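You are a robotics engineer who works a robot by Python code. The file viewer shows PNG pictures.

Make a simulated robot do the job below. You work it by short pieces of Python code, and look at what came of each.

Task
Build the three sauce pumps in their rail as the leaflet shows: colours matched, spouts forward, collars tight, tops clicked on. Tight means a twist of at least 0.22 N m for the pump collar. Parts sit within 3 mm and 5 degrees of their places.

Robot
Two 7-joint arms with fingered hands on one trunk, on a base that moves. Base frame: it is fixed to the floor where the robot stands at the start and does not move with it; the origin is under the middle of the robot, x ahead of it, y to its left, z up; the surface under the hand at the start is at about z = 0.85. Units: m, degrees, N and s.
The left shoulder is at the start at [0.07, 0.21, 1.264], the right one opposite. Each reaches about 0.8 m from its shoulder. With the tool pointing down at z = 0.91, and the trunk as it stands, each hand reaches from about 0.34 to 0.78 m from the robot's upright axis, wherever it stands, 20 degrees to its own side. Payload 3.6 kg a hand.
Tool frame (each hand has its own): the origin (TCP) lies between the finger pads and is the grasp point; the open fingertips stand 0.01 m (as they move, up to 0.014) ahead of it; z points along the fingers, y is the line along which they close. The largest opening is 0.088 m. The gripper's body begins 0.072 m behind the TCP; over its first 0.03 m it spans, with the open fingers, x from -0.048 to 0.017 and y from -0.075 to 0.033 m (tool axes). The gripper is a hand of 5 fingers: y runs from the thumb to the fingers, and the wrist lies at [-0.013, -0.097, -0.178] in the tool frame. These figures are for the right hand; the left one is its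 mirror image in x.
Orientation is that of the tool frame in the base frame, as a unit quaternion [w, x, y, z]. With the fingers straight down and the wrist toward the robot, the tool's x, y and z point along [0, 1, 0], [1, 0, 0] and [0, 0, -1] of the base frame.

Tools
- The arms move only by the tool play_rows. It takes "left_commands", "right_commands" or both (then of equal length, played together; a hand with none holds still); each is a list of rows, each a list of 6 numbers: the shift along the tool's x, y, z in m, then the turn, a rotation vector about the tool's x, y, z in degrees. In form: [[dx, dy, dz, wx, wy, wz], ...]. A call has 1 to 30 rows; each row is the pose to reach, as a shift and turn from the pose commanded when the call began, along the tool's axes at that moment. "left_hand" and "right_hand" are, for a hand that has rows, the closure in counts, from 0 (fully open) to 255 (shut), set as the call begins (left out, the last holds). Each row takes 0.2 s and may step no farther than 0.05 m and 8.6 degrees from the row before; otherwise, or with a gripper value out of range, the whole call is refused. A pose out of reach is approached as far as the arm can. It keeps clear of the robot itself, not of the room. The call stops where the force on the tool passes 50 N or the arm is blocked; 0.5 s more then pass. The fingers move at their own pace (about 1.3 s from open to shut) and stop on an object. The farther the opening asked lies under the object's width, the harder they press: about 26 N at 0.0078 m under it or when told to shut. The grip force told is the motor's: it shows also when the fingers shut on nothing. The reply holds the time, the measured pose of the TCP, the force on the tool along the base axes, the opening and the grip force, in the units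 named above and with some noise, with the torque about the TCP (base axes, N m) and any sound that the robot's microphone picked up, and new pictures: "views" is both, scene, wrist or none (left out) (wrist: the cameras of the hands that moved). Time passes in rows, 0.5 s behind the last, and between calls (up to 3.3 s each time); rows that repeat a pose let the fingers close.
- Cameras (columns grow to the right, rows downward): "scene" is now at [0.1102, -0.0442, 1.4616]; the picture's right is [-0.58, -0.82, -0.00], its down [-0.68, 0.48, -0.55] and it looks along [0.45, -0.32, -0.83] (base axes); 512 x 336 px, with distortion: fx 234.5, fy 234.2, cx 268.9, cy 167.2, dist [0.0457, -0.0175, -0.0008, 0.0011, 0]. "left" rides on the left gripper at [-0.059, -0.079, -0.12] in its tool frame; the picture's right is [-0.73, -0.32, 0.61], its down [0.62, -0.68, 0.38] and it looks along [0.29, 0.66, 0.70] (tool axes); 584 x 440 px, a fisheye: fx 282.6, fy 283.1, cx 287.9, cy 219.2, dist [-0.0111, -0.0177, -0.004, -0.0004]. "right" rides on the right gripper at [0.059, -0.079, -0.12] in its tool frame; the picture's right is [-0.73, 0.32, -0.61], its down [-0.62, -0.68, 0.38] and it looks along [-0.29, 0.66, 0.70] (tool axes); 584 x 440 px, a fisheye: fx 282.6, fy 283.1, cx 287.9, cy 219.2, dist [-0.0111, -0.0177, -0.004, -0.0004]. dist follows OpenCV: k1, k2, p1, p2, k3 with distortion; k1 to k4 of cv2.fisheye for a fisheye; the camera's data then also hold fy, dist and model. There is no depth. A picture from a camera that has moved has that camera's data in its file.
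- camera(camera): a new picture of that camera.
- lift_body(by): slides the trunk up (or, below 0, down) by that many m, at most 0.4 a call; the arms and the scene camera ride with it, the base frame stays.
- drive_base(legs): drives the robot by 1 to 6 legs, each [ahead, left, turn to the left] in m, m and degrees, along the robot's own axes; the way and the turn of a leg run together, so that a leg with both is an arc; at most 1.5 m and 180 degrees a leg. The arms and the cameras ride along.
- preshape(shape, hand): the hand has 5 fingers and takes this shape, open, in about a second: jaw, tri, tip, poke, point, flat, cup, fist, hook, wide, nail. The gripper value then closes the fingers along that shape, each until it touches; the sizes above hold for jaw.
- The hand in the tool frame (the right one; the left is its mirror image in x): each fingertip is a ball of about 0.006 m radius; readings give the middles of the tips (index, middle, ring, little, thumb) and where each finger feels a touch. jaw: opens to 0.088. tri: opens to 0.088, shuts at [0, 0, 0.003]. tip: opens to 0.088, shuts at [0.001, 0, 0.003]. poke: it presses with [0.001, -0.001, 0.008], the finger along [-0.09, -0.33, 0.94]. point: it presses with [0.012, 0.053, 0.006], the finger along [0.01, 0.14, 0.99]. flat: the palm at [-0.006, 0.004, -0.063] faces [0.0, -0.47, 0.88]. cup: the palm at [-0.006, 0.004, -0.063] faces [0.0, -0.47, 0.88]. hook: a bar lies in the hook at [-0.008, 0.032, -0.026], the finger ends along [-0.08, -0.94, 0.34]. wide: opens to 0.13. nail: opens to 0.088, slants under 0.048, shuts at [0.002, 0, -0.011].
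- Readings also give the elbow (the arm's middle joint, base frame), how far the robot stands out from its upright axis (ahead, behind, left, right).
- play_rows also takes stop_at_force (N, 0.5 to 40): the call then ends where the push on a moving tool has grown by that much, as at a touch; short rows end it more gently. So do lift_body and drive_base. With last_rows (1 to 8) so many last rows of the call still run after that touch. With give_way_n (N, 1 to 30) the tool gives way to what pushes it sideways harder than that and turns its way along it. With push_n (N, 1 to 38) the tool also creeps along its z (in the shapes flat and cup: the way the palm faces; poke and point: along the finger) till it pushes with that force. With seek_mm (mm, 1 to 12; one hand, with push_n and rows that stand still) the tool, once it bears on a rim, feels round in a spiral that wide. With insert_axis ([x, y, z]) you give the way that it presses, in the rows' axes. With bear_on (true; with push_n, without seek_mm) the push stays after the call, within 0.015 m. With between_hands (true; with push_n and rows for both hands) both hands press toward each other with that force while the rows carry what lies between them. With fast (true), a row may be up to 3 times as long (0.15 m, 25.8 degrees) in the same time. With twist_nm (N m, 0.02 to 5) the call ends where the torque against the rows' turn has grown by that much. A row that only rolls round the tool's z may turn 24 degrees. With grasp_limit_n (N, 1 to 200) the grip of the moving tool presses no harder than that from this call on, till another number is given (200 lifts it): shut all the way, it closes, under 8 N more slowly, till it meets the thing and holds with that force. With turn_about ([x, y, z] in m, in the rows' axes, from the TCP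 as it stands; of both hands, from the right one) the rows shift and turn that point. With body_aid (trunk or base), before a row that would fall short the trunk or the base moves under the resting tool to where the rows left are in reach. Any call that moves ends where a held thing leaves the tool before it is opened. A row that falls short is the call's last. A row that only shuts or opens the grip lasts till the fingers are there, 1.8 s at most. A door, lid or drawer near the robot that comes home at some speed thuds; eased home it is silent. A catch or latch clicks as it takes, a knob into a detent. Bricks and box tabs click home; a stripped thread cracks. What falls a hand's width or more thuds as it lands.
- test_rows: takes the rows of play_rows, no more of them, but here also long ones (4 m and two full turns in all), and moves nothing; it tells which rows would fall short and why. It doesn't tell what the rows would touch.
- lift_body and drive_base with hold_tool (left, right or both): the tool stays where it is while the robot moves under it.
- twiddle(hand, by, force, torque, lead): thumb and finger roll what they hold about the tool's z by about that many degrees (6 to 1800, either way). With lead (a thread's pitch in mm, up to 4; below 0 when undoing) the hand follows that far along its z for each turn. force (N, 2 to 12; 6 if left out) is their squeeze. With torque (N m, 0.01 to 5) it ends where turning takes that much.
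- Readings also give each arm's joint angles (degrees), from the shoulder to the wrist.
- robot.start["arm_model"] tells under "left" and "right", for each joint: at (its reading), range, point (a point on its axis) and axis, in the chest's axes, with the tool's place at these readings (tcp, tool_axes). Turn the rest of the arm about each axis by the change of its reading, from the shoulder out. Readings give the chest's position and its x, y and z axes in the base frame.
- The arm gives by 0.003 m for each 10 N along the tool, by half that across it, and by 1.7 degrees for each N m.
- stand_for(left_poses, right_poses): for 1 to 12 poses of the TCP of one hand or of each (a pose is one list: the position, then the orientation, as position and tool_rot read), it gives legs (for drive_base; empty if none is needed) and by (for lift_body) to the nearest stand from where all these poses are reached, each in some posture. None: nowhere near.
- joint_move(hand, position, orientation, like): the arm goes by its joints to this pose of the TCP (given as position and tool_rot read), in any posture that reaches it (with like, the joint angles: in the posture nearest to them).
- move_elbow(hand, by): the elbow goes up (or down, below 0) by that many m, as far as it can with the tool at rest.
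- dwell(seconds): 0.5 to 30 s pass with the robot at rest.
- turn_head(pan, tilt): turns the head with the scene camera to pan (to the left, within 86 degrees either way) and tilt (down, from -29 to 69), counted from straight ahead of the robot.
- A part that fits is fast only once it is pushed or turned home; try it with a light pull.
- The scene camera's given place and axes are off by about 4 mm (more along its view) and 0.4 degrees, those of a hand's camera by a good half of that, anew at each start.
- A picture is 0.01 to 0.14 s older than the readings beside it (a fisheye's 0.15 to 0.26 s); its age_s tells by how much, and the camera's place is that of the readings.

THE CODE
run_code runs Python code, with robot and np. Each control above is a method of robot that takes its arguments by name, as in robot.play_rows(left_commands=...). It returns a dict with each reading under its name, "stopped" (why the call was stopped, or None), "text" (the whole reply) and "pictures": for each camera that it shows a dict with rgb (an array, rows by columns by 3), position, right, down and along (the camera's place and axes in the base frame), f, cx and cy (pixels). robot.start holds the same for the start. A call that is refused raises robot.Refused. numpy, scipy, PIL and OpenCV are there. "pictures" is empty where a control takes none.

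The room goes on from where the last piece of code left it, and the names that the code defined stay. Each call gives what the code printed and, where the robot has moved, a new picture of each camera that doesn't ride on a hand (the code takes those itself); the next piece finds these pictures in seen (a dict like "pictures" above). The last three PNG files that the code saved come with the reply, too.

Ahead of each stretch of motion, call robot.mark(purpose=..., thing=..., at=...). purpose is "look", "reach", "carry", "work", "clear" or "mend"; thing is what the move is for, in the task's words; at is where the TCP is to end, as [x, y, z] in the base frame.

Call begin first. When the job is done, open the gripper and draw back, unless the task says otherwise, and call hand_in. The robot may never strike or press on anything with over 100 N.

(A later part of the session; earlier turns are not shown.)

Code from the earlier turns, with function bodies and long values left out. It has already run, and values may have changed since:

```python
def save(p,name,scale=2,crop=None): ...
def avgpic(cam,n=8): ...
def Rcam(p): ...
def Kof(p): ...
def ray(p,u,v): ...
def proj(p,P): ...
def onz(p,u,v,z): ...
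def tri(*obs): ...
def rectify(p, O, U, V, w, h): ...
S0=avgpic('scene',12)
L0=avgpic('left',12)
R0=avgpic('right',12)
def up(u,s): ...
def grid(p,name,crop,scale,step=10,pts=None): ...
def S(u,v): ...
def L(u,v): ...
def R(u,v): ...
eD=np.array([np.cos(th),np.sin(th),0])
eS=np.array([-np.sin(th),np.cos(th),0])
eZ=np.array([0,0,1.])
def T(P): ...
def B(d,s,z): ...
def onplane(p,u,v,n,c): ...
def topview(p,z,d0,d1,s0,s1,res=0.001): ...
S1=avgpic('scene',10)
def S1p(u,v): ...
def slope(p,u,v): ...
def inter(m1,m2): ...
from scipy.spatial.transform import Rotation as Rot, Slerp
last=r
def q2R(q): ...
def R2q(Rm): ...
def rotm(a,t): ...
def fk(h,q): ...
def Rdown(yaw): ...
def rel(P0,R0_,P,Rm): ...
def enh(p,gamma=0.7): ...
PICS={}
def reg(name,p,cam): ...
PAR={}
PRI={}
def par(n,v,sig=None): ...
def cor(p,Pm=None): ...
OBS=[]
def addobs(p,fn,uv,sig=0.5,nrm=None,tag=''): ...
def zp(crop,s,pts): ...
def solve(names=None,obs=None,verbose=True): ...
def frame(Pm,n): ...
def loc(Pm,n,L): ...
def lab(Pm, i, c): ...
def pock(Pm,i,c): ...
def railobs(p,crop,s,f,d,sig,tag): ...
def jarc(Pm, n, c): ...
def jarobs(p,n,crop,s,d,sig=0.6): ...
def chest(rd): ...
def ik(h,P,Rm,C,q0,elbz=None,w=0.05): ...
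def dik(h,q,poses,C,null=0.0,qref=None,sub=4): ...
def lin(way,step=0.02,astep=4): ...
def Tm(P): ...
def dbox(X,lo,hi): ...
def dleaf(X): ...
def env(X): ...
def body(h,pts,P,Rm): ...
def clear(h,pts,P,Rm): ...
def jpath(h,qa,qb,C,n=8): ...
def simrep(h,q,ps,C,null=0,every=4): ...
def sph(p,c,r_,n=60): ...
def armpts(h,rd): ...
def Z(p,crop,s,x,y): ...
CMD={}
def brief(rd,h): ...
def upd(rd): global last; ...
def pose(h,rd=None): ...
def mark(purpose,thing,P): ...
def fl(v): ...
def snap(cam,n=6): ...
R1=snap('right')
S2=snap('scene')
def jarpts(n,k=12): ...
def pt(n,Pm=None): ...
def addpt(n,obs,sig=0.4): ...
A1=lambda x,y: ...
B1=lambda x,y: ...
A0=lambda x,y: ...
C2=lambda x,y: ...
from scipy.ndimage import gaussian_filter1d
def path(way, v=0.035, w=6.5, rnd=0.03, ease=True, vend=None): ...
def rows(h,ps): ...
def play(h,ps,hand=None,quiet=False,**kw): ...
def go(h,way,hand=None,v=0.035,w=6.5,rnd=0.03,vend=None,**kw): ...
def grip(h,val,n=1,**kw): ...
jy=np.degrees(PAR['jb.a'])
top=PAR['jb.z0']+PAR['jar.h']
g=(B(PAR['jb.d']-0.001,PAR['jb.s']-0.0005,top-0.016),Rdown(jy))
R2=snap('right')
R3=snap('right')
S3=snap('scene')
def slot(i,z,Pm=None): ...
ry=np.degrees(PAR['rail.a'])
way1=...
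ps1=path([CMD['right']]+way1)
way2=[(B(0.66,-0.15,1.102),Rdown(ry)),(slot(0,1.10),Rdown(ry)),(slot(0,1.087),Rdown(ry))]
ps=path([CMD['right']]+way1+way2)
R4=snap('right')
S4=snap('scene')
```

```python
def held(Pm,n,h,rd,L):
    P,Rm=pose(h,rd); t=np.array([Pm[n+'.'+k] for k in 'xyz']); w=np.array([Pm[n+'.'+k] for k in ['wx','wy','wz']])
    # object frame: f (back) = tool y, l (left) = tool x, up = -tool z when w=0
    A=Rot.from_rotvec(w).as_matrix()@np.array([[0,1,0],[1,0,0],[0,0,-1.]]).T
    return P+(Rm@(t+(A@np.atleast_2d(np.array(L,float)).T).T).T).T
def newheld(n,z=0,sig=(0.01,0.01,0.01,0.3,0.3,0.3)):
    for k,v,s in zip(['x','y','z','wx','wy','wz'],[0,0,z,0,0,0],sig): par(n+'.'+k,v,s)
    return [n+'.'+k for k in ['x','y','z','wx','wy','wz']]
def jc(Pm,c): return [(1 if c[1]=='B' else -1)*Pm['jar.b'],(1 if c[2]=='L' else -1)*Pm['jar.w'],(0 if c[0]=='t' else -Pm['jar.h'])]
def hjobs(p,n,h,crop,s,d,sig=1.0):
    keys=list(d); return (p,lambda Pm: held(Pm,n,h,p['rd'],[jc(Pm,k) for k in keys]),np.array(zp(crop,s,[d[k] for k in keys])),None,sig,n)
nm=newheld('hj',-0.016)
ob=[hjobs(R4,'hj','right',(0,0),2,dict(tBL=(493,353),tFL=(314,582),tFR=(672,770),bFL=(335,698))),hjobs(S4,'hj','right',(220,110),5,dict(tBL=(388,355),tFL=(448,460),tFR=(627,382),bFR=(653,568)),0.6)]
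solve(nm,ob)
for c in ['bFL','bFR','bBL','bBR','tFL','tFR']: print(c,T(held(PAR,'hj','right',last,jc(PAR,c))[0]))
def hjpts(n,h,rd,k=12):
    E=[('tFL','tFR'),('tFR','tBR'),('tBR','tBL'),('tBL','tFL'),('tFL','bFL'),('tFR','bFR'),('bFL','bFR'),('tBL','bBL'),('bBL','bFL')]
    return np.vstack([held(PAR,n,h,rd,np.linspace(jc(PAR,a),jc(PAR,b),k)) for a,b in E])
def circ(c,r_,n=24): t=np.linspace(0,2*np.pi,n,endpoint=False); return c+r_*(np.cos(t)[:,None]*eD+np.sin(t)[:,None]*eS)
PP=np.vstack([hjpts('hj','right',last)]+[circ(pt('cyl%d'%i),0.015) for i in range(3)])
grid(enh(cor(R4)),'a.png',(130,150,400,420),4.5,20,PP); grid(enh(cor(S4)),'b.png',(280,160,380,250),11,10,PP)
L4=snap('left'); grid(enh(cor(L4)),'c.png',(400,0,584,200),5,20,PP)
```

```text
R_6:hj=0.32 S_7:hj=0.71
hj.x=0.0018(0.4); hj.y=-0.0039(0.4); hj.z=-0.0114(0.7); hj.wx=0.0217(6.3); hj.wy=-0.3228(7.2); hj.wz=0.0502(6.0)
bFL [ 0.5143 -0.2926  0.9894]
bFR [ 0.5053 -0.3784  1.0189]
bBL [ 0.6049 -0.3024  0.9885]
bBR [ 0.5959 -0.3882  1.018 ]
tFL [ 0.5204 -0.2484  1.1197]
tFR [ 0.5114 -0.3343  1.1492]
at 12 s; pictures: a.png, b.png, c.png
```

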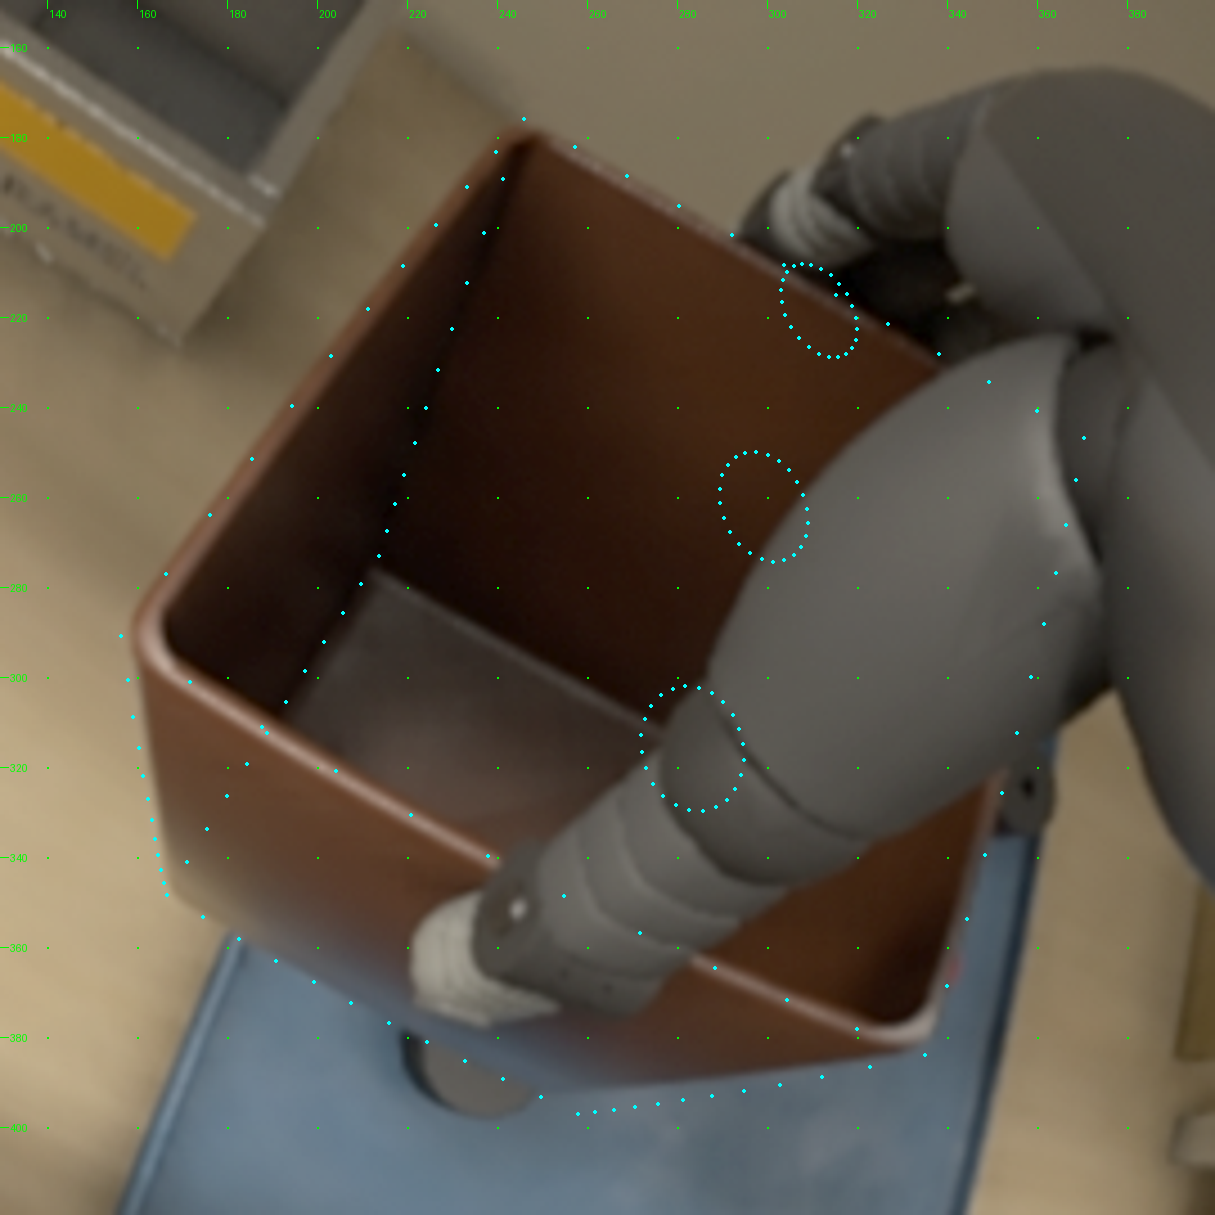

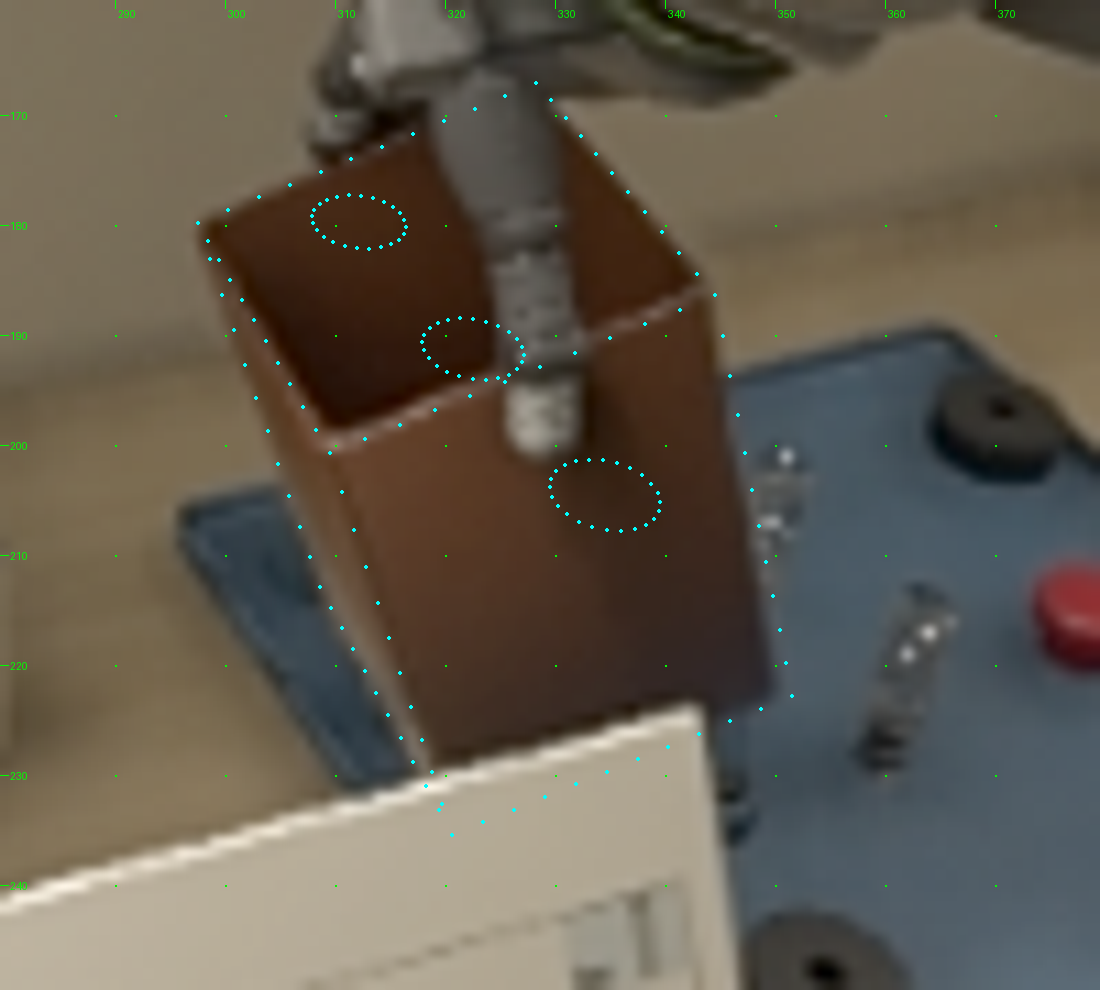

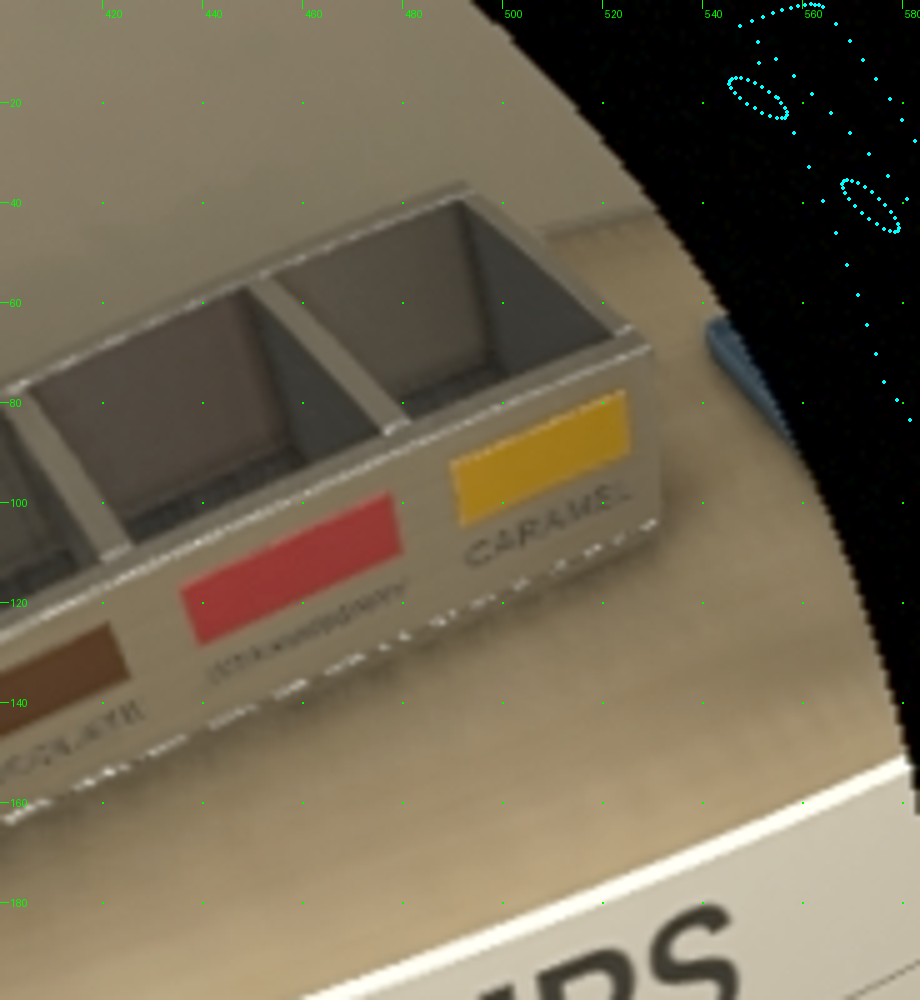

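```python
def Aof(n): return Rot.from_rotvec([PAR[n+'.'+k] for k in ['wx','wy','wz']]).as_matrix()@np.array([[0,1,0],[1,0,0],[0,0,-1.]]).T
def Robj(yaw): f=np.cos(np.radians(yaw))*eD+np.sin(np.radians(yaw))*eS; return np.array([f,np.cross(eZ,f),eZ]).T
def toolfor(n,Pobj,yaw):
    Rm=Robj(yaw)@Aof(n).T; return (Pobj-Rm@np.array([PAR[n+'.'+k] for k in 'xyz']),Rm)
c=CMD['right']
way=[(B(0.563,-0.296,1.142),c[1]),(B(0.563,-0.262,1.142),c[1]),toolfor('hj',B(0.60,-0.19,1.125),0),toolfor('hj',B(0.67,-0.08,1.118),ry),toolfor('hj',slot(0,1.112),ry)]
ps=path([c]+way,rnd=0.015); print(len(ps))
simrep('right',last['right_joint angles'],ps,chest(last),every=2)
print(robot.test_rows(right_commands=rows('right',ps))['text'])
mark('mend','chocolate jar',way[1][0]); 
play('right',path([c]+way[:2],rnd=0.012,v=0.02,vend=0.02))
R5=snap('right'); S5=snap('scene'); PP=np.vstack([hjpts('hj','right',last)]+[circ(pt('cyl%d'%i),0.015) for i in range(3)])
grid(enh(cor(R5)),'a.png',(130,150,400,420),4.5,20,PP); grid(enh(cor(S5)),'b.png',(260,140,380,250),10,10,PP)
```

```text
14
[ 0.564 -0.297  1.133] [ 80. 104. -72. 119.  70. -68.  46.] 0.0 [ 0.22 -0.46  1.28] {'shelf': (0.019, 'wrist'), 'leaf': (0.073, 'thumb'), 'wall': (0.242, 'fing')}
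[ 0.57  -0.249  1.137] [ 80.  99. -71. 121.  70. -70.  52.] 0.0 [ 0.25 -0.46  1.27] {'shelf': (0.013, 'wrist'), 'leaf': (0.08, 'thumb'), 'wall': (0.235, 'fing')}
[ 0.597 -0.201  1.119] [ 79.  94. -75. 116.  73. -56.  54.] 0.0 [ 0.27 -0.45  1.27] {'shelf': (0.022, 'wrist'), 'leaf': (0.096, 'thumb'), 'wall': (0.208, 'fing')}
[ 0.631 -0.146  1.111] [ 79.  84. -76. 110.  72. -54.  56.] 0.0 [ 0.32 -0.42  1.26] {'shelf': (0.028, 'wrist'), 'leaf': (0.102, 'fore'), 'wall': (0.173, 'fing')}
[ 0.667 -0.089  1.107] [ 80.  72. -76. 101.  69. -56.  56.] 0.0 [ 0.37 -0.38  1.25] {'shelf': (0.032, 'wrist'), 'leaf': (0.087, 'fore'), 'wall': (0.137, 'fing')}
[ 0.695 -0.028  1.104] [ 81.  59. -76.  91.  66. -58.  58.] 0.0 [ 0.41 -0.33  1.24] {'shelf': (0.04, 'wrist'), 'leaf': (0.074, 'fore'), 'wall': (0.108, 'fing')}
[0.719 0.028 1.101] [ 82.  48. -77.  81.  63. -58.  59.] 0.0 [ 0.43 -0.27  1.24] {'shelf': (0.053, 'wrist'), 'leaf': (0.063, 'upper'), 'wall': (0.084, 'fing')}
[0.726 0.043 1.101] [ 82.  45. -77.  77.  63. -58.  58.] 0.0 [ 0.44 -0.26  1.24] {'shelf': (0.055, 'wrist'), 'leaf': (0.063, 'upper'), 'wall': (0.078, 'fing')}
every row is in reach
right fingertips at the last pose, as now bent (base frame): [[0.734, -0.253, 1.103], [0.729, -0.265, 1.095], [0.724, -0.278, 1.095], [0.722, -0.296, 1.108], [0.632, -0.228, 1.1]]
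t=13.7 stop=None right pos=[ 0.5635 -0.2628  1.142 ] y=[ 0.998 -0.057 -0.001] z=[-0.     0.003 -1.   ] F=[-0.  -0.8 -1.8] M=[0.03 0.02 0.  ] w=0.0936 ff=13.9
   q [79.9, 100.1, -69.2, 123.0, 68.9, -74.1, 51.9] elbow [ 0.244 -0.459  1.276] chest [ 0.0025 -0.0029  1.2618] {'shelf': (0.016, 'wrist'), 'leaf': (0.078, 'thumb'), 'wall': (0.242, 'fing')}
    {'right_touch': [[0.0055, 0.0453, -0.0102], [-0.0098, 0.0434, 0.0039], [-0.023, 0.0432, 0.0002], [-0.0368, 0.0428, -0.0208], [0.0003, -0.0486, -0.0141]], "right joints allow a turn about the tool's z of": [10.0, -80.0]}
   meas-cmd [ 0.0005 -0.0008  0.    ] [ 0.16  0.03 -0.24]
at 14 s; pictures: scene, a.png, b.png
```

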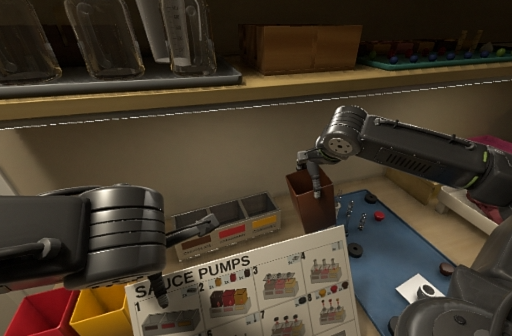

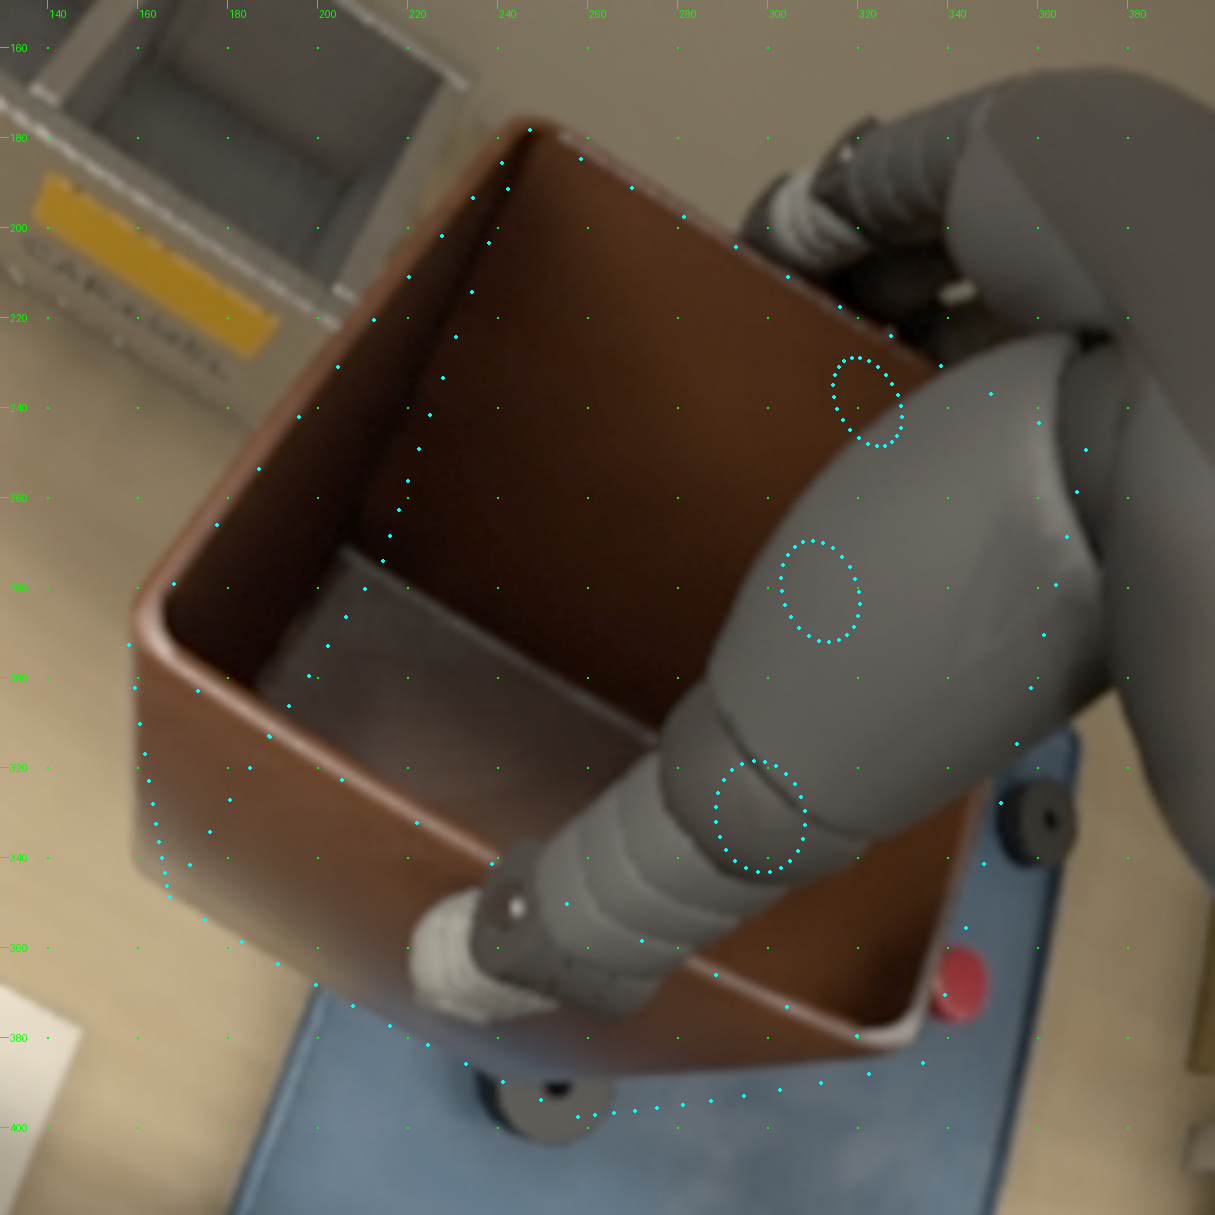

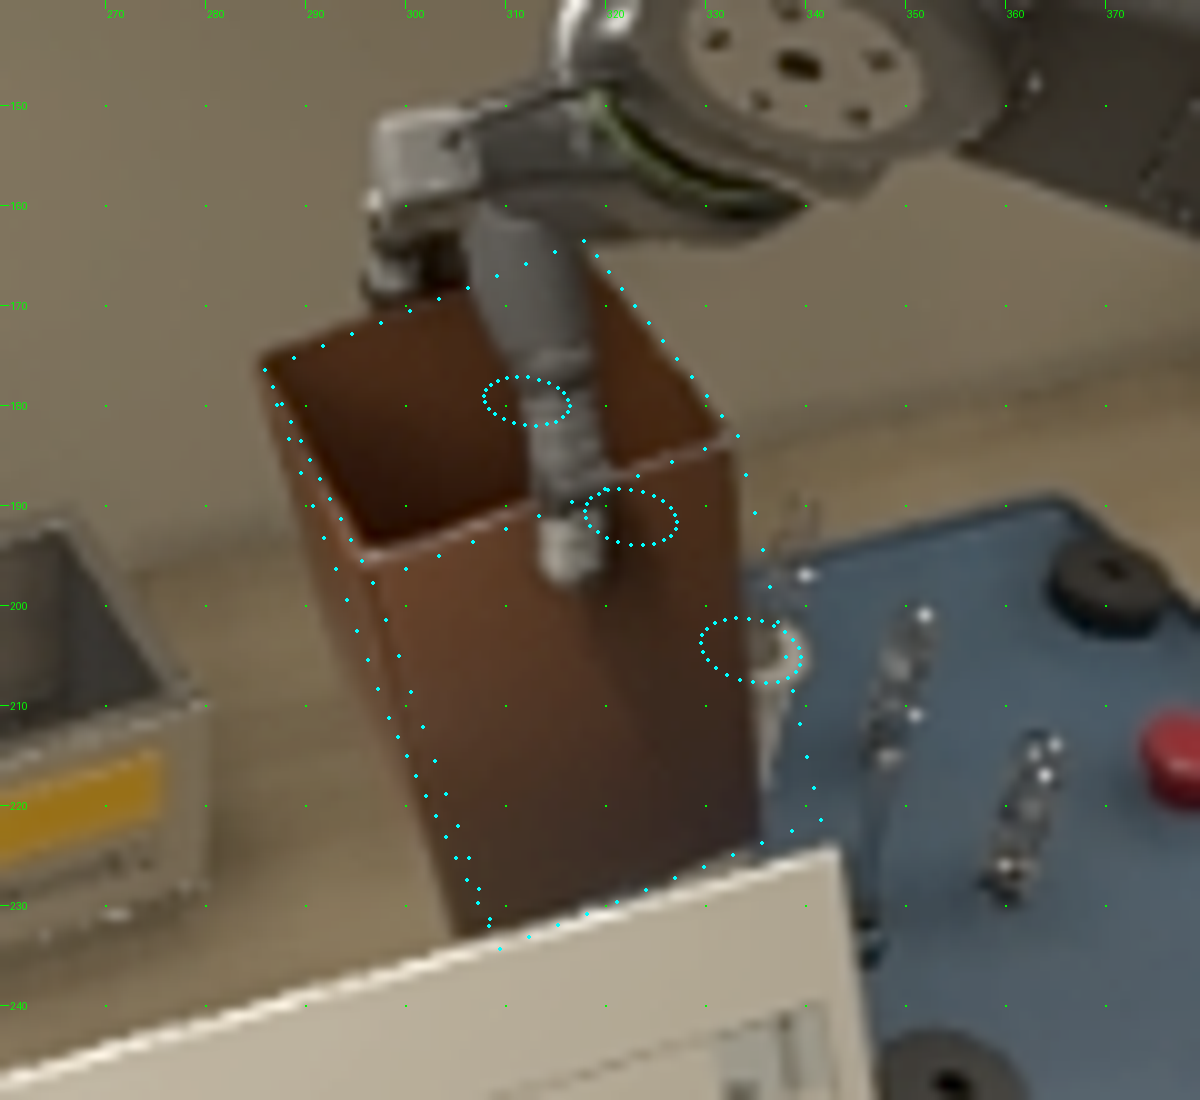

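```python
ob=[hjobs(R5,'hj','right',(130,150),4.5,dict(tBL=(530,103),tFL=(116,622),tFR=(908,1060),bFL=(130,868))),hjobs(S5,'hj','right',(260,140),10,dict(tBL=(254,356),tFL=(366,561),tFR=(737,435)),0.6)]
solve(nm,ob)
c=CMD['right']
way=[toolfor('hj',B(0.60,-0.19,1.13),0),toolfor('hj',B(0.67,-0.08,1.12),ry),toolfor('hj',slot(0,1.12)-0.015*eS,ry),toolfor('hj',slot(0,1.102),ry)]
ps=path([c]+way,rnd=0.02); print(len(ps))
simrep('right',last['right_joint angles'],ps,chest(last),every=3)
mark('carry','chocolate jar',slot(0,0.98))
play('right',ps)
R6=snap('right'); S6=snap('scene'); L6=snap('left')
def pockpts(i,k=10):
    cs=['FL','FR','BR','BL','FL']; return np.vstack([loc(PAR,'rail',np.linspace(pock(PAR,i,a),pock(PAR,i,b),k)) for a,b in zip(cs[:-1],cs[1:])])
PP=np.vstack([hjpts('hj','right',last),pockpts(0)])
grid(enh(cor(R6)),'a.png',(100,150,380,420),4.5,20,PP); grid(enh(cor(L6)),'b.png',(290,0,460,170),7,10,PP); grid(enh(cor(S6)),'c.png',(140,140,360,270),6,10,PP)
```

```text
R_9:hj=0.26 S_10:hj=0.46
hj.x=0.0037(0.4); hj.y=-0.0039(0.4); hj.z=-0.0131(0.7); hj.wx=0.0200(6.4); hj.wy=-0.2649(7.1); hj.wz=0.0500(5.8)
12
[ 0.571 -0.249  1.137] [ 80.  99. -70. 121.  69. -71.  52.] 0.0 [ 0.25 -0.46  1.28] {'shelf': (0.013, 'wrist'), 'leaf': (0.081, 'thumb'), 'wall': (0.235, 'fing')}
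[ 0.617 -0.17   1.115] [ 78.  88. -74. 113.  71. -57.  55.] 0.0 [ 0.3  -0.43  1.26] {'shelf': (0.021, 'wrist'), 'leaf': (0.11, 'fore'), 'wall': (0.187, 'fing')}
[ 0.672 -0.084  1.107] [ 79.  69. -74. 100.  66. -60.  56.] 0.0 [ 0.38 -0.37  1.24] {'shelf': (0.029, 'wrist'), 'leaf': (0.085, 'fore'), 'wall': (0.132, 'fing')}
[0.717 0.008 1.106] [ 82.  50. -75.  83.  62. -62.  57.] 0.0 [ 0.43 -0.28  1.24] {'shelf': (0.044, 'wrist'), 'leaf': (0.064, 'upper'), 'wall': (0.086, 'fing')}
[0.726 0.041 1.088] [ 81.  44. -76.  77.  60. -60.  58.] 0.0 [ 0.44 -0.25  1.23] {'shelf': (0.063, 'wrist'), 'leaf': (0.056, 'upper'), 'wall': (0.078, 'fing')}
t=16.6 stop=None right pos=[0.7271 0.0425 1.0882] y=[0.993 0.118 0.023] z=[-0.008  0.259 -0.966] F=[ 0.6  0.4 -2.4] M=[ 0.   -0.01 -0.01] w=0.0936 ff=14.1
   q [83.1, 44.4, -80.0, 77.8, 61.0, -59.4, 59.6] elbow [ 0.443 -0.252  1.241] chest [ 0.0037 -0.0009  1.264 ] {'shelf': (0.06, 'wrist'), 'leaf': (0.066, 'upper'), 'wall': (0.076, 'fing')}
    {'right_touch': [[0.0053, 0.0462, -0.0092], [-0.0087, 0.0435, 0.0042], [-0.0243, 0.0438, -0.0154], [-0.0373, 0.0433, -0.0199], [0.0019, -0.0485, -0.0145]], "right joints allow a turn about the tool's z of": [70.0, -80.0]}
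   meas-cmd [ 0.0012  0.0014 -0.0003] [-0.2   0.17 -0.02]
at 17 s; pictures: scene, a.png, b.png, c.png
```

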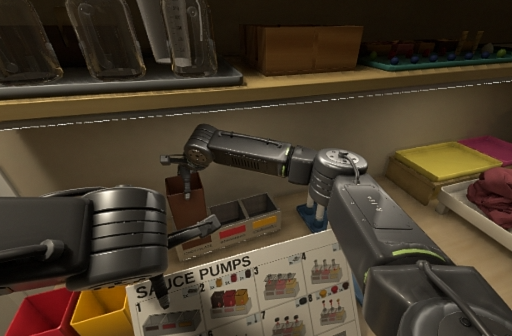

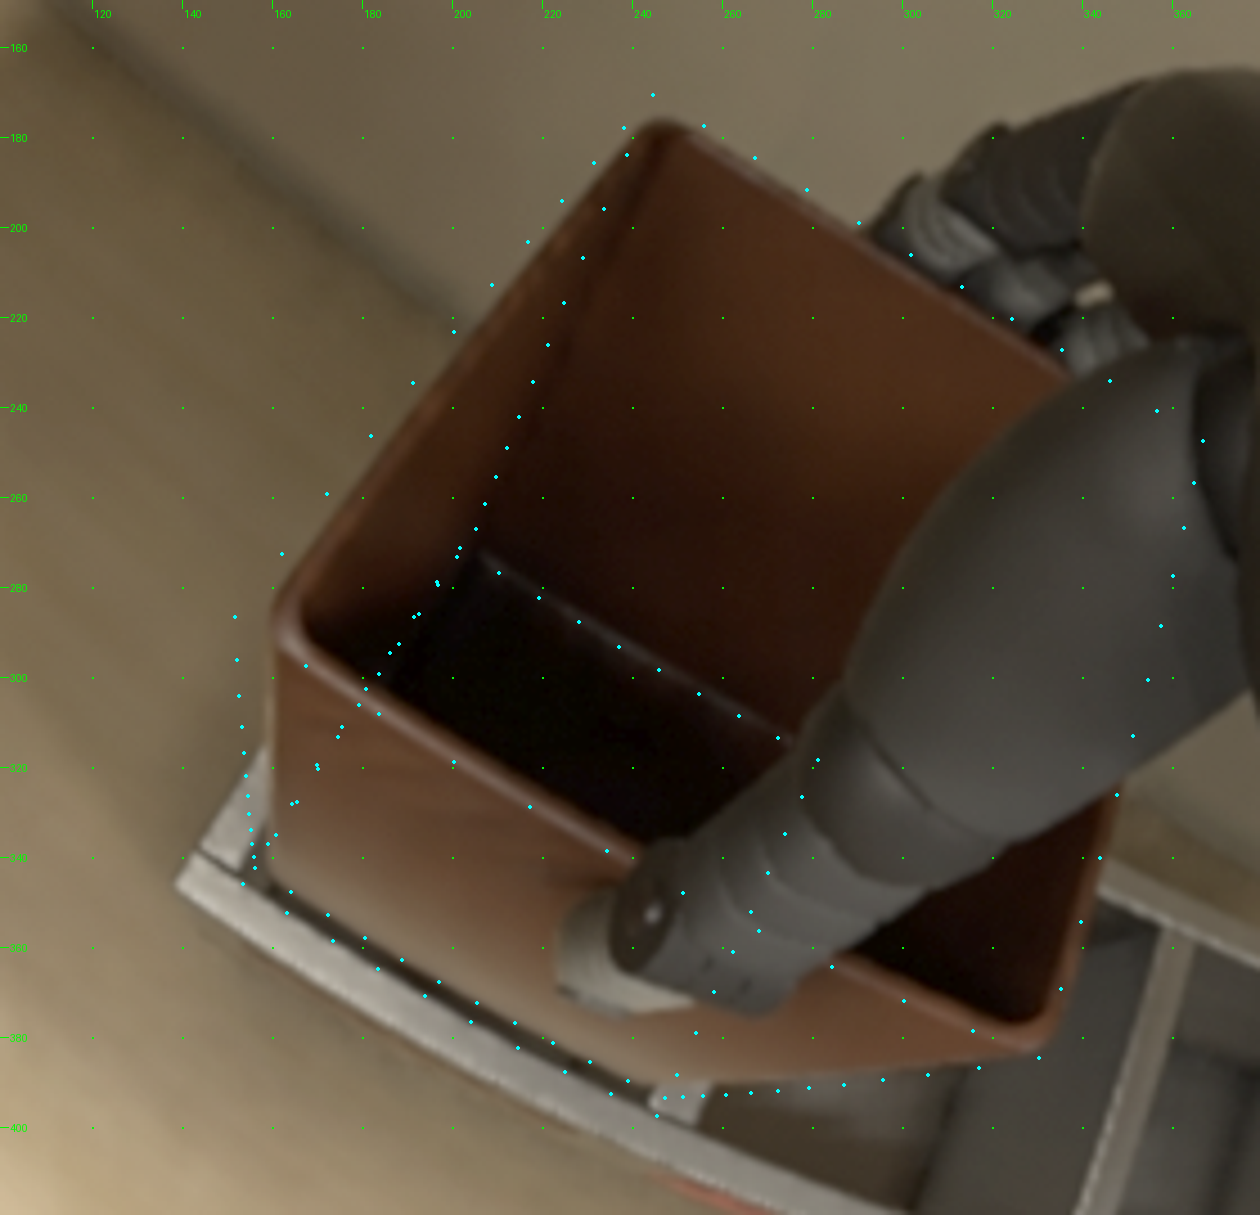

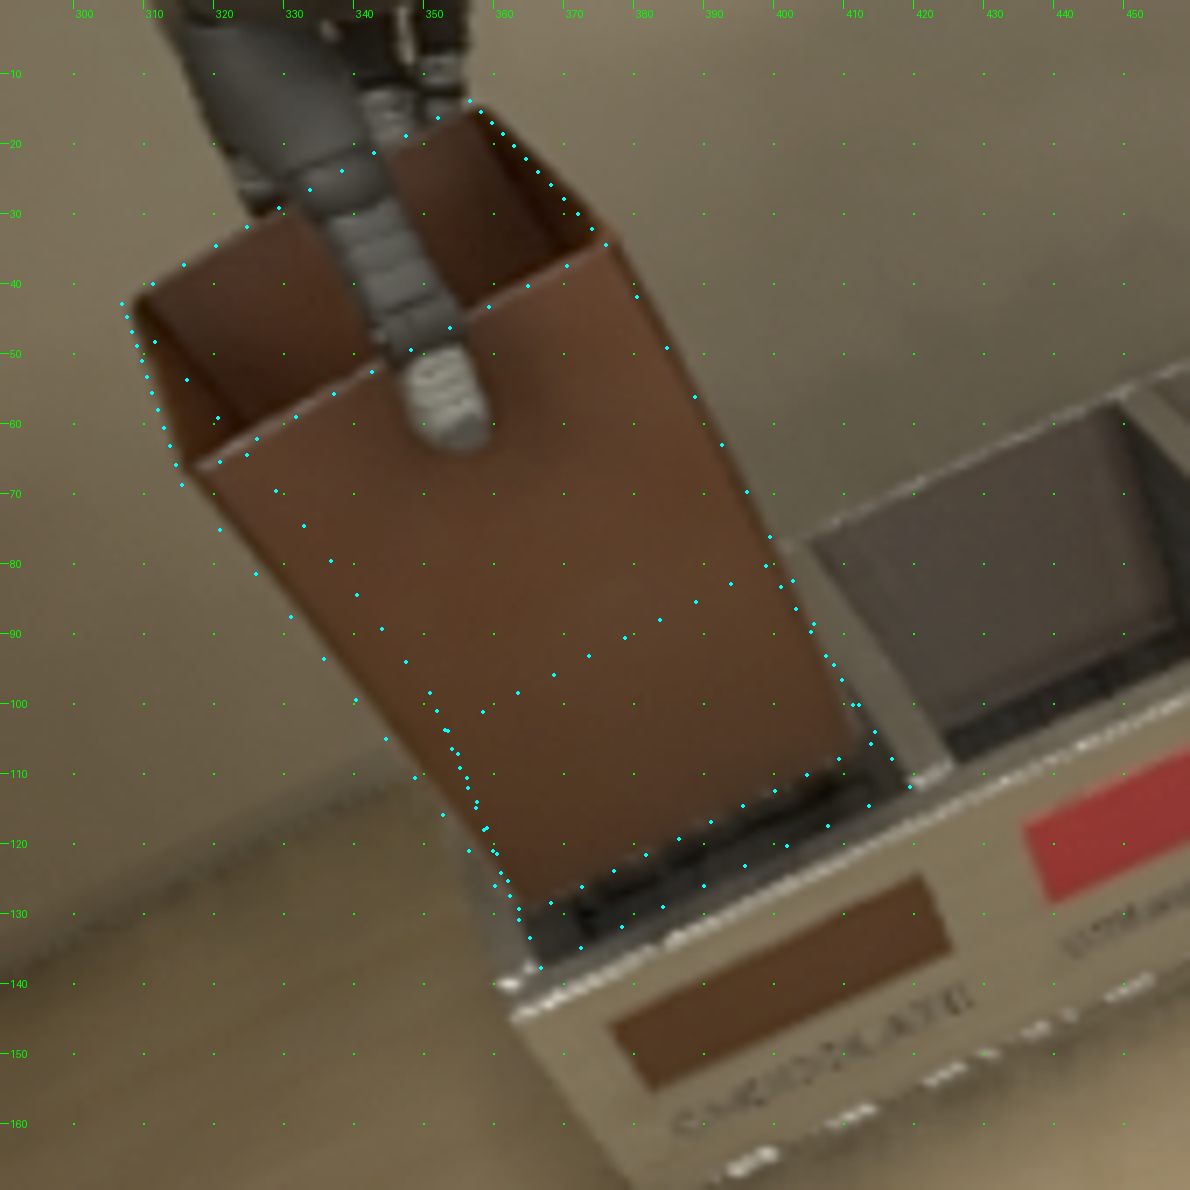

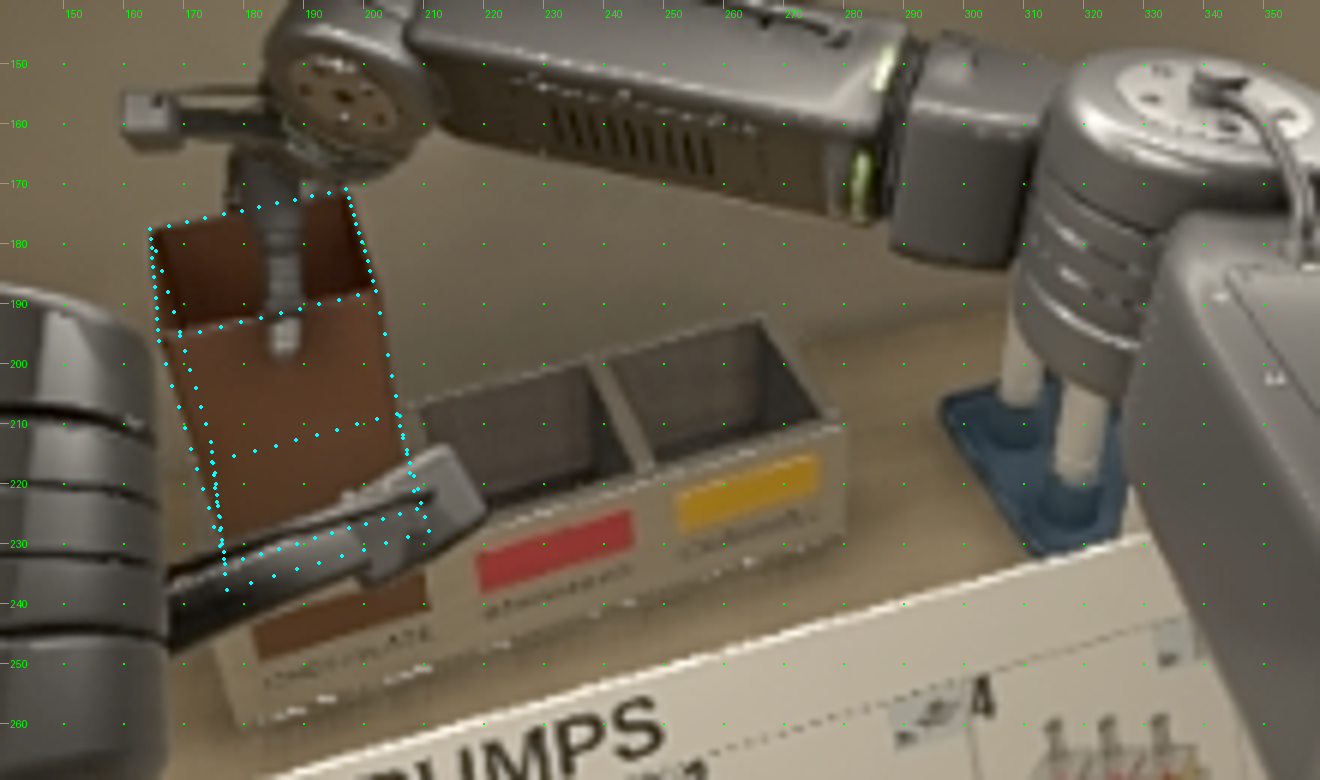

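```python
ps_=[robot.camera(camera='right')['pictures']['right'] for _ in range(6)]
print(np.std([p['position'] for p in ps_],0), np.std([p['along'] for p in ps_],0))
for p in [R1,R2,R3,R4,R5,R6]:
    P,Rm=pose('right',p['rd']); print(Rm.T@(p['position']-P), np.degrees(Rot.from_matrix(Rm.T@Rcam(p)).as_rotvec()))
for p in [L4,L6]:
    P,Rm=pose('left',p['rd']); print(Rm.T@(p['position']-P), np.degrees(Rot.from_matrix(Rm.T@Rcam(p)).as_rotvec()))
P,Rm=pose('right',robot.start); p=R0; print(Rm.T@(p['position']-P), np.degrees(Rot.from_matrix(Rm.T@Rcam(p)).as_rotvec()))
```

```text
[0. 0. 0.] [0. 0. 0.]
[ 0.0583 -0.0783 -0.1199] [-39.2186  45.54   136.0195]
[ 0.0601 -0.0787 -0.1196] [-39.3349  45.6347 136.0615]
[ 0.0594 -0.0807 -0.1199] [-39.1814  45.6588 136.0456]
[ 0.0592 -0.0801 -0.1201] [-39.3006  45.7141 136.208 ]
[ 0.0605 -0.08   -0.1212] [-39.2213  45.6164 135.9115]
[ 0.0591 -0.0796 -0.1206] [-39.4728  45.8366 136.1171]
[-0.0604 -0.0804 -0.12  ] [ -39.3428  -45.6673 -136.2561]
[-0.0585 -0.08   -0.1199] [ -39.3629  -45.6473 -136.2613]
[ 0.0593 -0.0793 -0.1186] [-39.449   45.6448 135.9862]
at 17 s; pictures: none, as the robot has not moved
```

```python
MOUNT={'right':(np.array([0.0594,-0.0796,-0.1201]),Rot.from_rotvec(np.radians([-39.31,45.66,136.08])).as_matrix()),
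       'left':(np.array([-0.0594,-0.0796,-0.1201]),Rot.from_rotvec(np.radians([-39.31,-45.66,-136.1])).as_matrix())}
def picpars(p,s=0.0006,a=0.07):
    ns=[p['name']+'.'+k for k in ['ox','oy','oz','ax','ay','az']]
    if ns[0] not in PAR:
        for n,sg in zip(ns,[s]*3+[np.radians(a)]*3): par(n,0,sg)
    return ns
def nominal(p,Pm):
    Rc=p.setdefault('_R',Rcam(p)); pos=p['position']; n=p['name']
    if n+'.ox' in Pm:
        pos=pos+np.array([Pm[n+'.ox'],Pm[n+'.oy'],Pm[n+'.oz']]); w=np.array([Pm[n+'.ax'],Pm[n+'.ay'],Pm[n+'.az']]); Rc=(np.eye(3)+np.cross(np.eye(3),w))@Rc
    st=p.get('stand')
    if st and st+'.x' in Pm:
        Rs=rotm(eZ,Pm[st+'.a']); Rc=Rs@Rc; pos=Rs@pos+np.array([Pm[st+'.x'],Pm[st+'.y'],0])
    return pos,Rc
def cor(p,Pm=None):
    Pm=Pm or PAR; c=p['cam']; pos,Rc=nominal(p,Pm)
    t=np.array([Pm[c+'.tx'],Pm[c+'.ty'],Pm[c+'.tz']]); w=np.array([Pm[c+'.rx'],Pm[c+'.ry'],Pm[c+'.rz']]); a=np.linalg.norm(w)
    Rn=Rc@(rotm(w,a) if a>1e-12 else np.eye(3))
    q=dict(p); q.pop('_R'); q['position']=pos+Rc@t; q['right'],q['down'],q['along']=Rn.T; return q
def tool(p,Pm=None):
    pos,Rc=nominal(p,Pm or PAR); t,M=MOUNT[p['cam']]; Rm=Rc@M.T; return pos-Rm@t,Rm
def held(Pm,n,hp,L):
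    P,Rm=tool(hp,Pm); t=np.array([Pm[n+'.'+k] for k in 'xyz']); w=np.array([Pm[n+'.'+k] for k in ['wx','wy','wz']]); a=np.linalg.norm(w)
    A=(rotm(w,a) if a>1e-12 else np.eye(3))@np.array([[0,1,0],[1,0,0],[0,0,-1.]]).T
    return P+(Rm@(t+(A@np.atleast_2d(np.array(L,float)).T).T).T).T
par('jar.t',0.0015)
def jc(Pm,c):
    k=Pm['jar.t'] if c[0]=='b' else 0
    return [(1 if c[1]=='B' else -1)*(Pm['jar.b']-k),(1 if c[2]=='L' else -1)*(Pm['jar.w']-k),(0 if c[0]=='t' else -Pm['jar.h'])]
def jarc(Pm,n,c): v=jc(Pm,c); return [v[0],v[1],v[2]+Pm['jar.h']+Pm[n+'.z0']]
def hjobs(p,n,hp,crop,s,d,sig=1.0):
    keys=list(d); return (p,lambda Pm: held(Pm,n,hp,[jc(Pm,k) for k in keys]),np.array(zp(crop,s,[d[k] for k in keys])),None,sig,n)
def hjpts(n,hp,k=12):
    E=[('tFL','tFR'),('tFR','tBR'),('tBR','tBL'),('tBL','tFL'),('tFL','bFL'),('tFR','bFR'),('bFL','bFR')]
    return np.vstack([held(PAR,n,hp,np.linspace(jc(PAR,a),jc(PAR,b),k)) for a,b in E])
OBS+= [hjobs(R6,'hj',R6,(100,150),4.5,dict(tBL=(660,105),tFL=(258,625),tFR=(1042,1062),bFL=(266,880),bFR=(652,1085)),1.0),
       hjobs(L6,'hj',R6,(290,0),7,dict(tBL=(130,298),tBR=(478,101),tFR=(618,232),tFL=(182,470),bFL=(526,908),bFR=(860,752)),0.5),
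       hjobs(S6,'hj',R6,(140,140),6,dict(tBL=(147,230),tBR=(348,190),tFR=(377,289),tFL=(157,337)),0.5)]
railobs(R6,(100,150),4.5,pock,{'0FL':(240,873),'0FR':(647,1100),'1FL':(697,1125),'1BR':(1162,922),'2BL':(1193,940)},0.7,'pock')
railobs(L6,(290,0),7,lab,{'0TL':(607,1025),'0TR':(921,872),'0BR':(953,950),'0BL':(651,1094),'1TL':(1021,826),'1BL':(1050,906)},0.35,'lab')
railobs(L6,(290,0),7,pock,{'0FL':(540,967),'0FR':(909,785),'1BL':(807,545),'1BR':(1114,403),'1FL':(957,764)},0.6,'pock')
railobs(S6,(140,140),6,lab,{'1TL':(474,554),'1TR':(633,509),'1BR':(635,549),'1BL':(481,594),'2TL':(676,494),'2TR':(820,453),'2BR':(819,491),'2BL':(680,532),'0BL':(262,661),'0TL':(250,623)},0.4,'lab')
railobs(R4,(0,0),2,lab,{'0TL':(54,180),'0TR':(110,222),'0BR':(108,251),'0BL':(53,204),'1TL':(131,243),'1TR':(214,301),'1BR':(209,328),'1BL':(130,271),'2TL':(243,325),'2TR':(347,393),'2BR':(333,416),'2BL':(237,350)},0.5,'lab')
for p in [S0,S1,S2,S6,L0,L6,R0,R1,R4,R6]: picpars(p)
import time
def solve(names=None,obs=None,verbose=True,show=None):
    obs=OBS if obs is None else obs; names=names or list(PAR)
    class Spy(dict):
        def __getitem__(s,k): s.used.add(k); return dict.__getitem__(s,k)
    def one(o,Pm):
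        p,fn,uv,nrm,sig,tag=o
        if p is None: return np.atleast_1d(fn(Pm))/sig
        e=proj(cor(p,Pm),fn(Pm))-uv
        return ((e*nrm).sum(1) if nrm is not None else e.ravel())/sig
    deps=[]; lens=[]
    for o in obs:
        sp=Spy(PAR); sp.used=set(); lens.append(len(one(o,sp))); deps.append(sp.used)
    names=[n for n in names if any(n in d for d in deps)]
    off=np.r_[0,np.cumsum(lens)]; pri=[(i,n) for i,n in enumerate(names) if PRI[n][1]]
    def res(x):
        Pm=dict(PAR); Pm.update(zip(names,x))
        return np.concatenate([one(o,Pm) for o in obs]+[np.array([(x[i]-PRI[n][0])/PRI[n][1] for i,n in pri])])
    def jac(x):
        Pm=dict(PAR); Pm.update(zip(names,x)); J=np.zeros((off[-1]+len(pri),len(x)))
        for k,o in enumerate(obs):
            r0=one(o,Pm)
            for j,n in enumerate(names):
                if n in deps[k]:
                    Pm[n]+=1e-6; J[off[k]:off[k+1],j]=(one(o,Pm)-r0)/1e-6; Pm[n]=x[j]
        for k,(i,n) in enumerate(pri): J[off[-1]+k,i]=1/PRI[n][1]
        return J
    x=np.array([PAR[n] for n in names])
    for it in range(12):
        r_=res(x); J=jac(x); w=np.ones(len(r_)); w[:off[-1]]=1/np.sqrt(1+(r_[:off[-1]]/(2.0 if it>0 else 20))**2)
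        H=(J*w[:,None]**2).T@J+1e-1*np.eye(len(x)); dx=-np.linalg.solve(H,(J*w[:,None]**2).T@r_); x=x+dx
        if it>1 and np.abs(dx).max()<2e-5: break
    PAR.update(zip(names,map(float,x))); sd=np.sqrt(np.diag(np.linalg.inv(H))); r_=res(x)
    if verbose:
        E=[(np.sqrt(np.mean(r_[off[k]:off[k+1]]**2)),o) for k,o in enumerate(obs)]
        print(' '.join(f"{(o[0] or {}).get('name','-')}:{o[5]}={e*o[4]:.2f}" for e,o in E if len(obs)<25 or e>1.3))
        print('; '.join(f"{n}={PAR[n]:.4f}({d*1000:.1f})" for n,d in zip(names,sd) if (n.split('.')[0] not in PICS if show is None else n.split('.')[0] in show)))
    return dict(zip(names,sd))
t0=time.time(); solve(show=['scene','left','right','rail','jar','hj','jr','jy','jb']); print(time.time()-t0)
def inrail(P): o,f,l=frame(PAR,'rail'); P=np.atleast_2d(P); return np.stack([(P-o)@f,(P-o)@l,P[:,2]],1)
print('top',inrail(held(PAR,'hj',R6,[0,0,0]))-[0,PAR['rail.p'],0],'bottom',inrail(held(PAR,'hj',R6,[0,0,-PAR['jar.h']]))-[0,PAR['rail.p'],0])
print(inrail(held(PAR,'hj',R6,[jc(PAR,k) for k in ['bFL','bFR','bBL','bBR']]))-[0,PAR['rail.p'],0])
```

```text
R0:l3BL=1.91 R_6:lab=0.71
scene.tx=0.0001(1.8); scene.ty=0.0012(1.7); scene.tz=0.0051(1.3); scene.rx=-0.0021(2.3); scene.ry=-0.0002(2.1); scene.rz=-0.0051(1.4); left.tx=-0.0002(1.2); left.ty=0.0021(1.2); left.tz=0.0044(1.5); left.rx=-0.0040(2.6); left.ry=-0.0025(2.3); left.rz=-0.0018(2.0); right.tx=0.0022(1.0); right.ty=-0.0002(0.9); right.tz=-0.0022(1.2); right.rx=0.0018(1.7); right.ry=0.0061(1.9); right.rz=0.0043(1.4); rail.d=0.7334(1.2); rail.s=-0.0678(1.0); rail.a=0.0721(1.8); rail.p=0.1100(0.2); rail.w=0.0488(0.2); rail.b=0.0477(0.3); rail.h=0.9466(1.7); rail.lw=0.0418(0.1); rail.l1=0.9338(1.7); rail.l0=0.9044(1.7); rail.lf=0.0603(0.6); jb.d=0.4944(1.0); jb.s=-0.5624(1.0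); jb.a=-0.6283(4.6); jb.z0=0.8543(1.6); jar.w=0.0461(0.2); jar.b=0.0462(0.3); jar.h=0.1386(0.7); jr.d=0.5241(2.0); jr.s=0.3356(1.9); jr.a=-0.0100(10.5); jy.d=0.5237(2.0); jy.s=0.2276(1.6); jy.a=-0.0070(11.8); jr.z0=0.8504(1.6); jy.z0=0.8504(1.6); hj.x=0.0026(0.9); hj.y=-0.0019(1.1); hj.z=-0.0111(1.5); hj.wx=0.0438(5.4); hj.wy=-0.2488(4.1); hj.wz=0.0460(4.7); jar.t=0.0025(0.3)
1.2633450031280518
top [[-0.     -0.0008  1.1009]] bottom [[-0.0033  0.0007  0.9624]]
[[-0.0472  0.0442  0.9639]
 [-0.0469 -0.043   0.963 ]
 [ 0.0403  0.0444  0.9618]
 [ 0.0405 -0.0427  0.9609]]
at 17 s; pictures: none, as the robot has not moved
```

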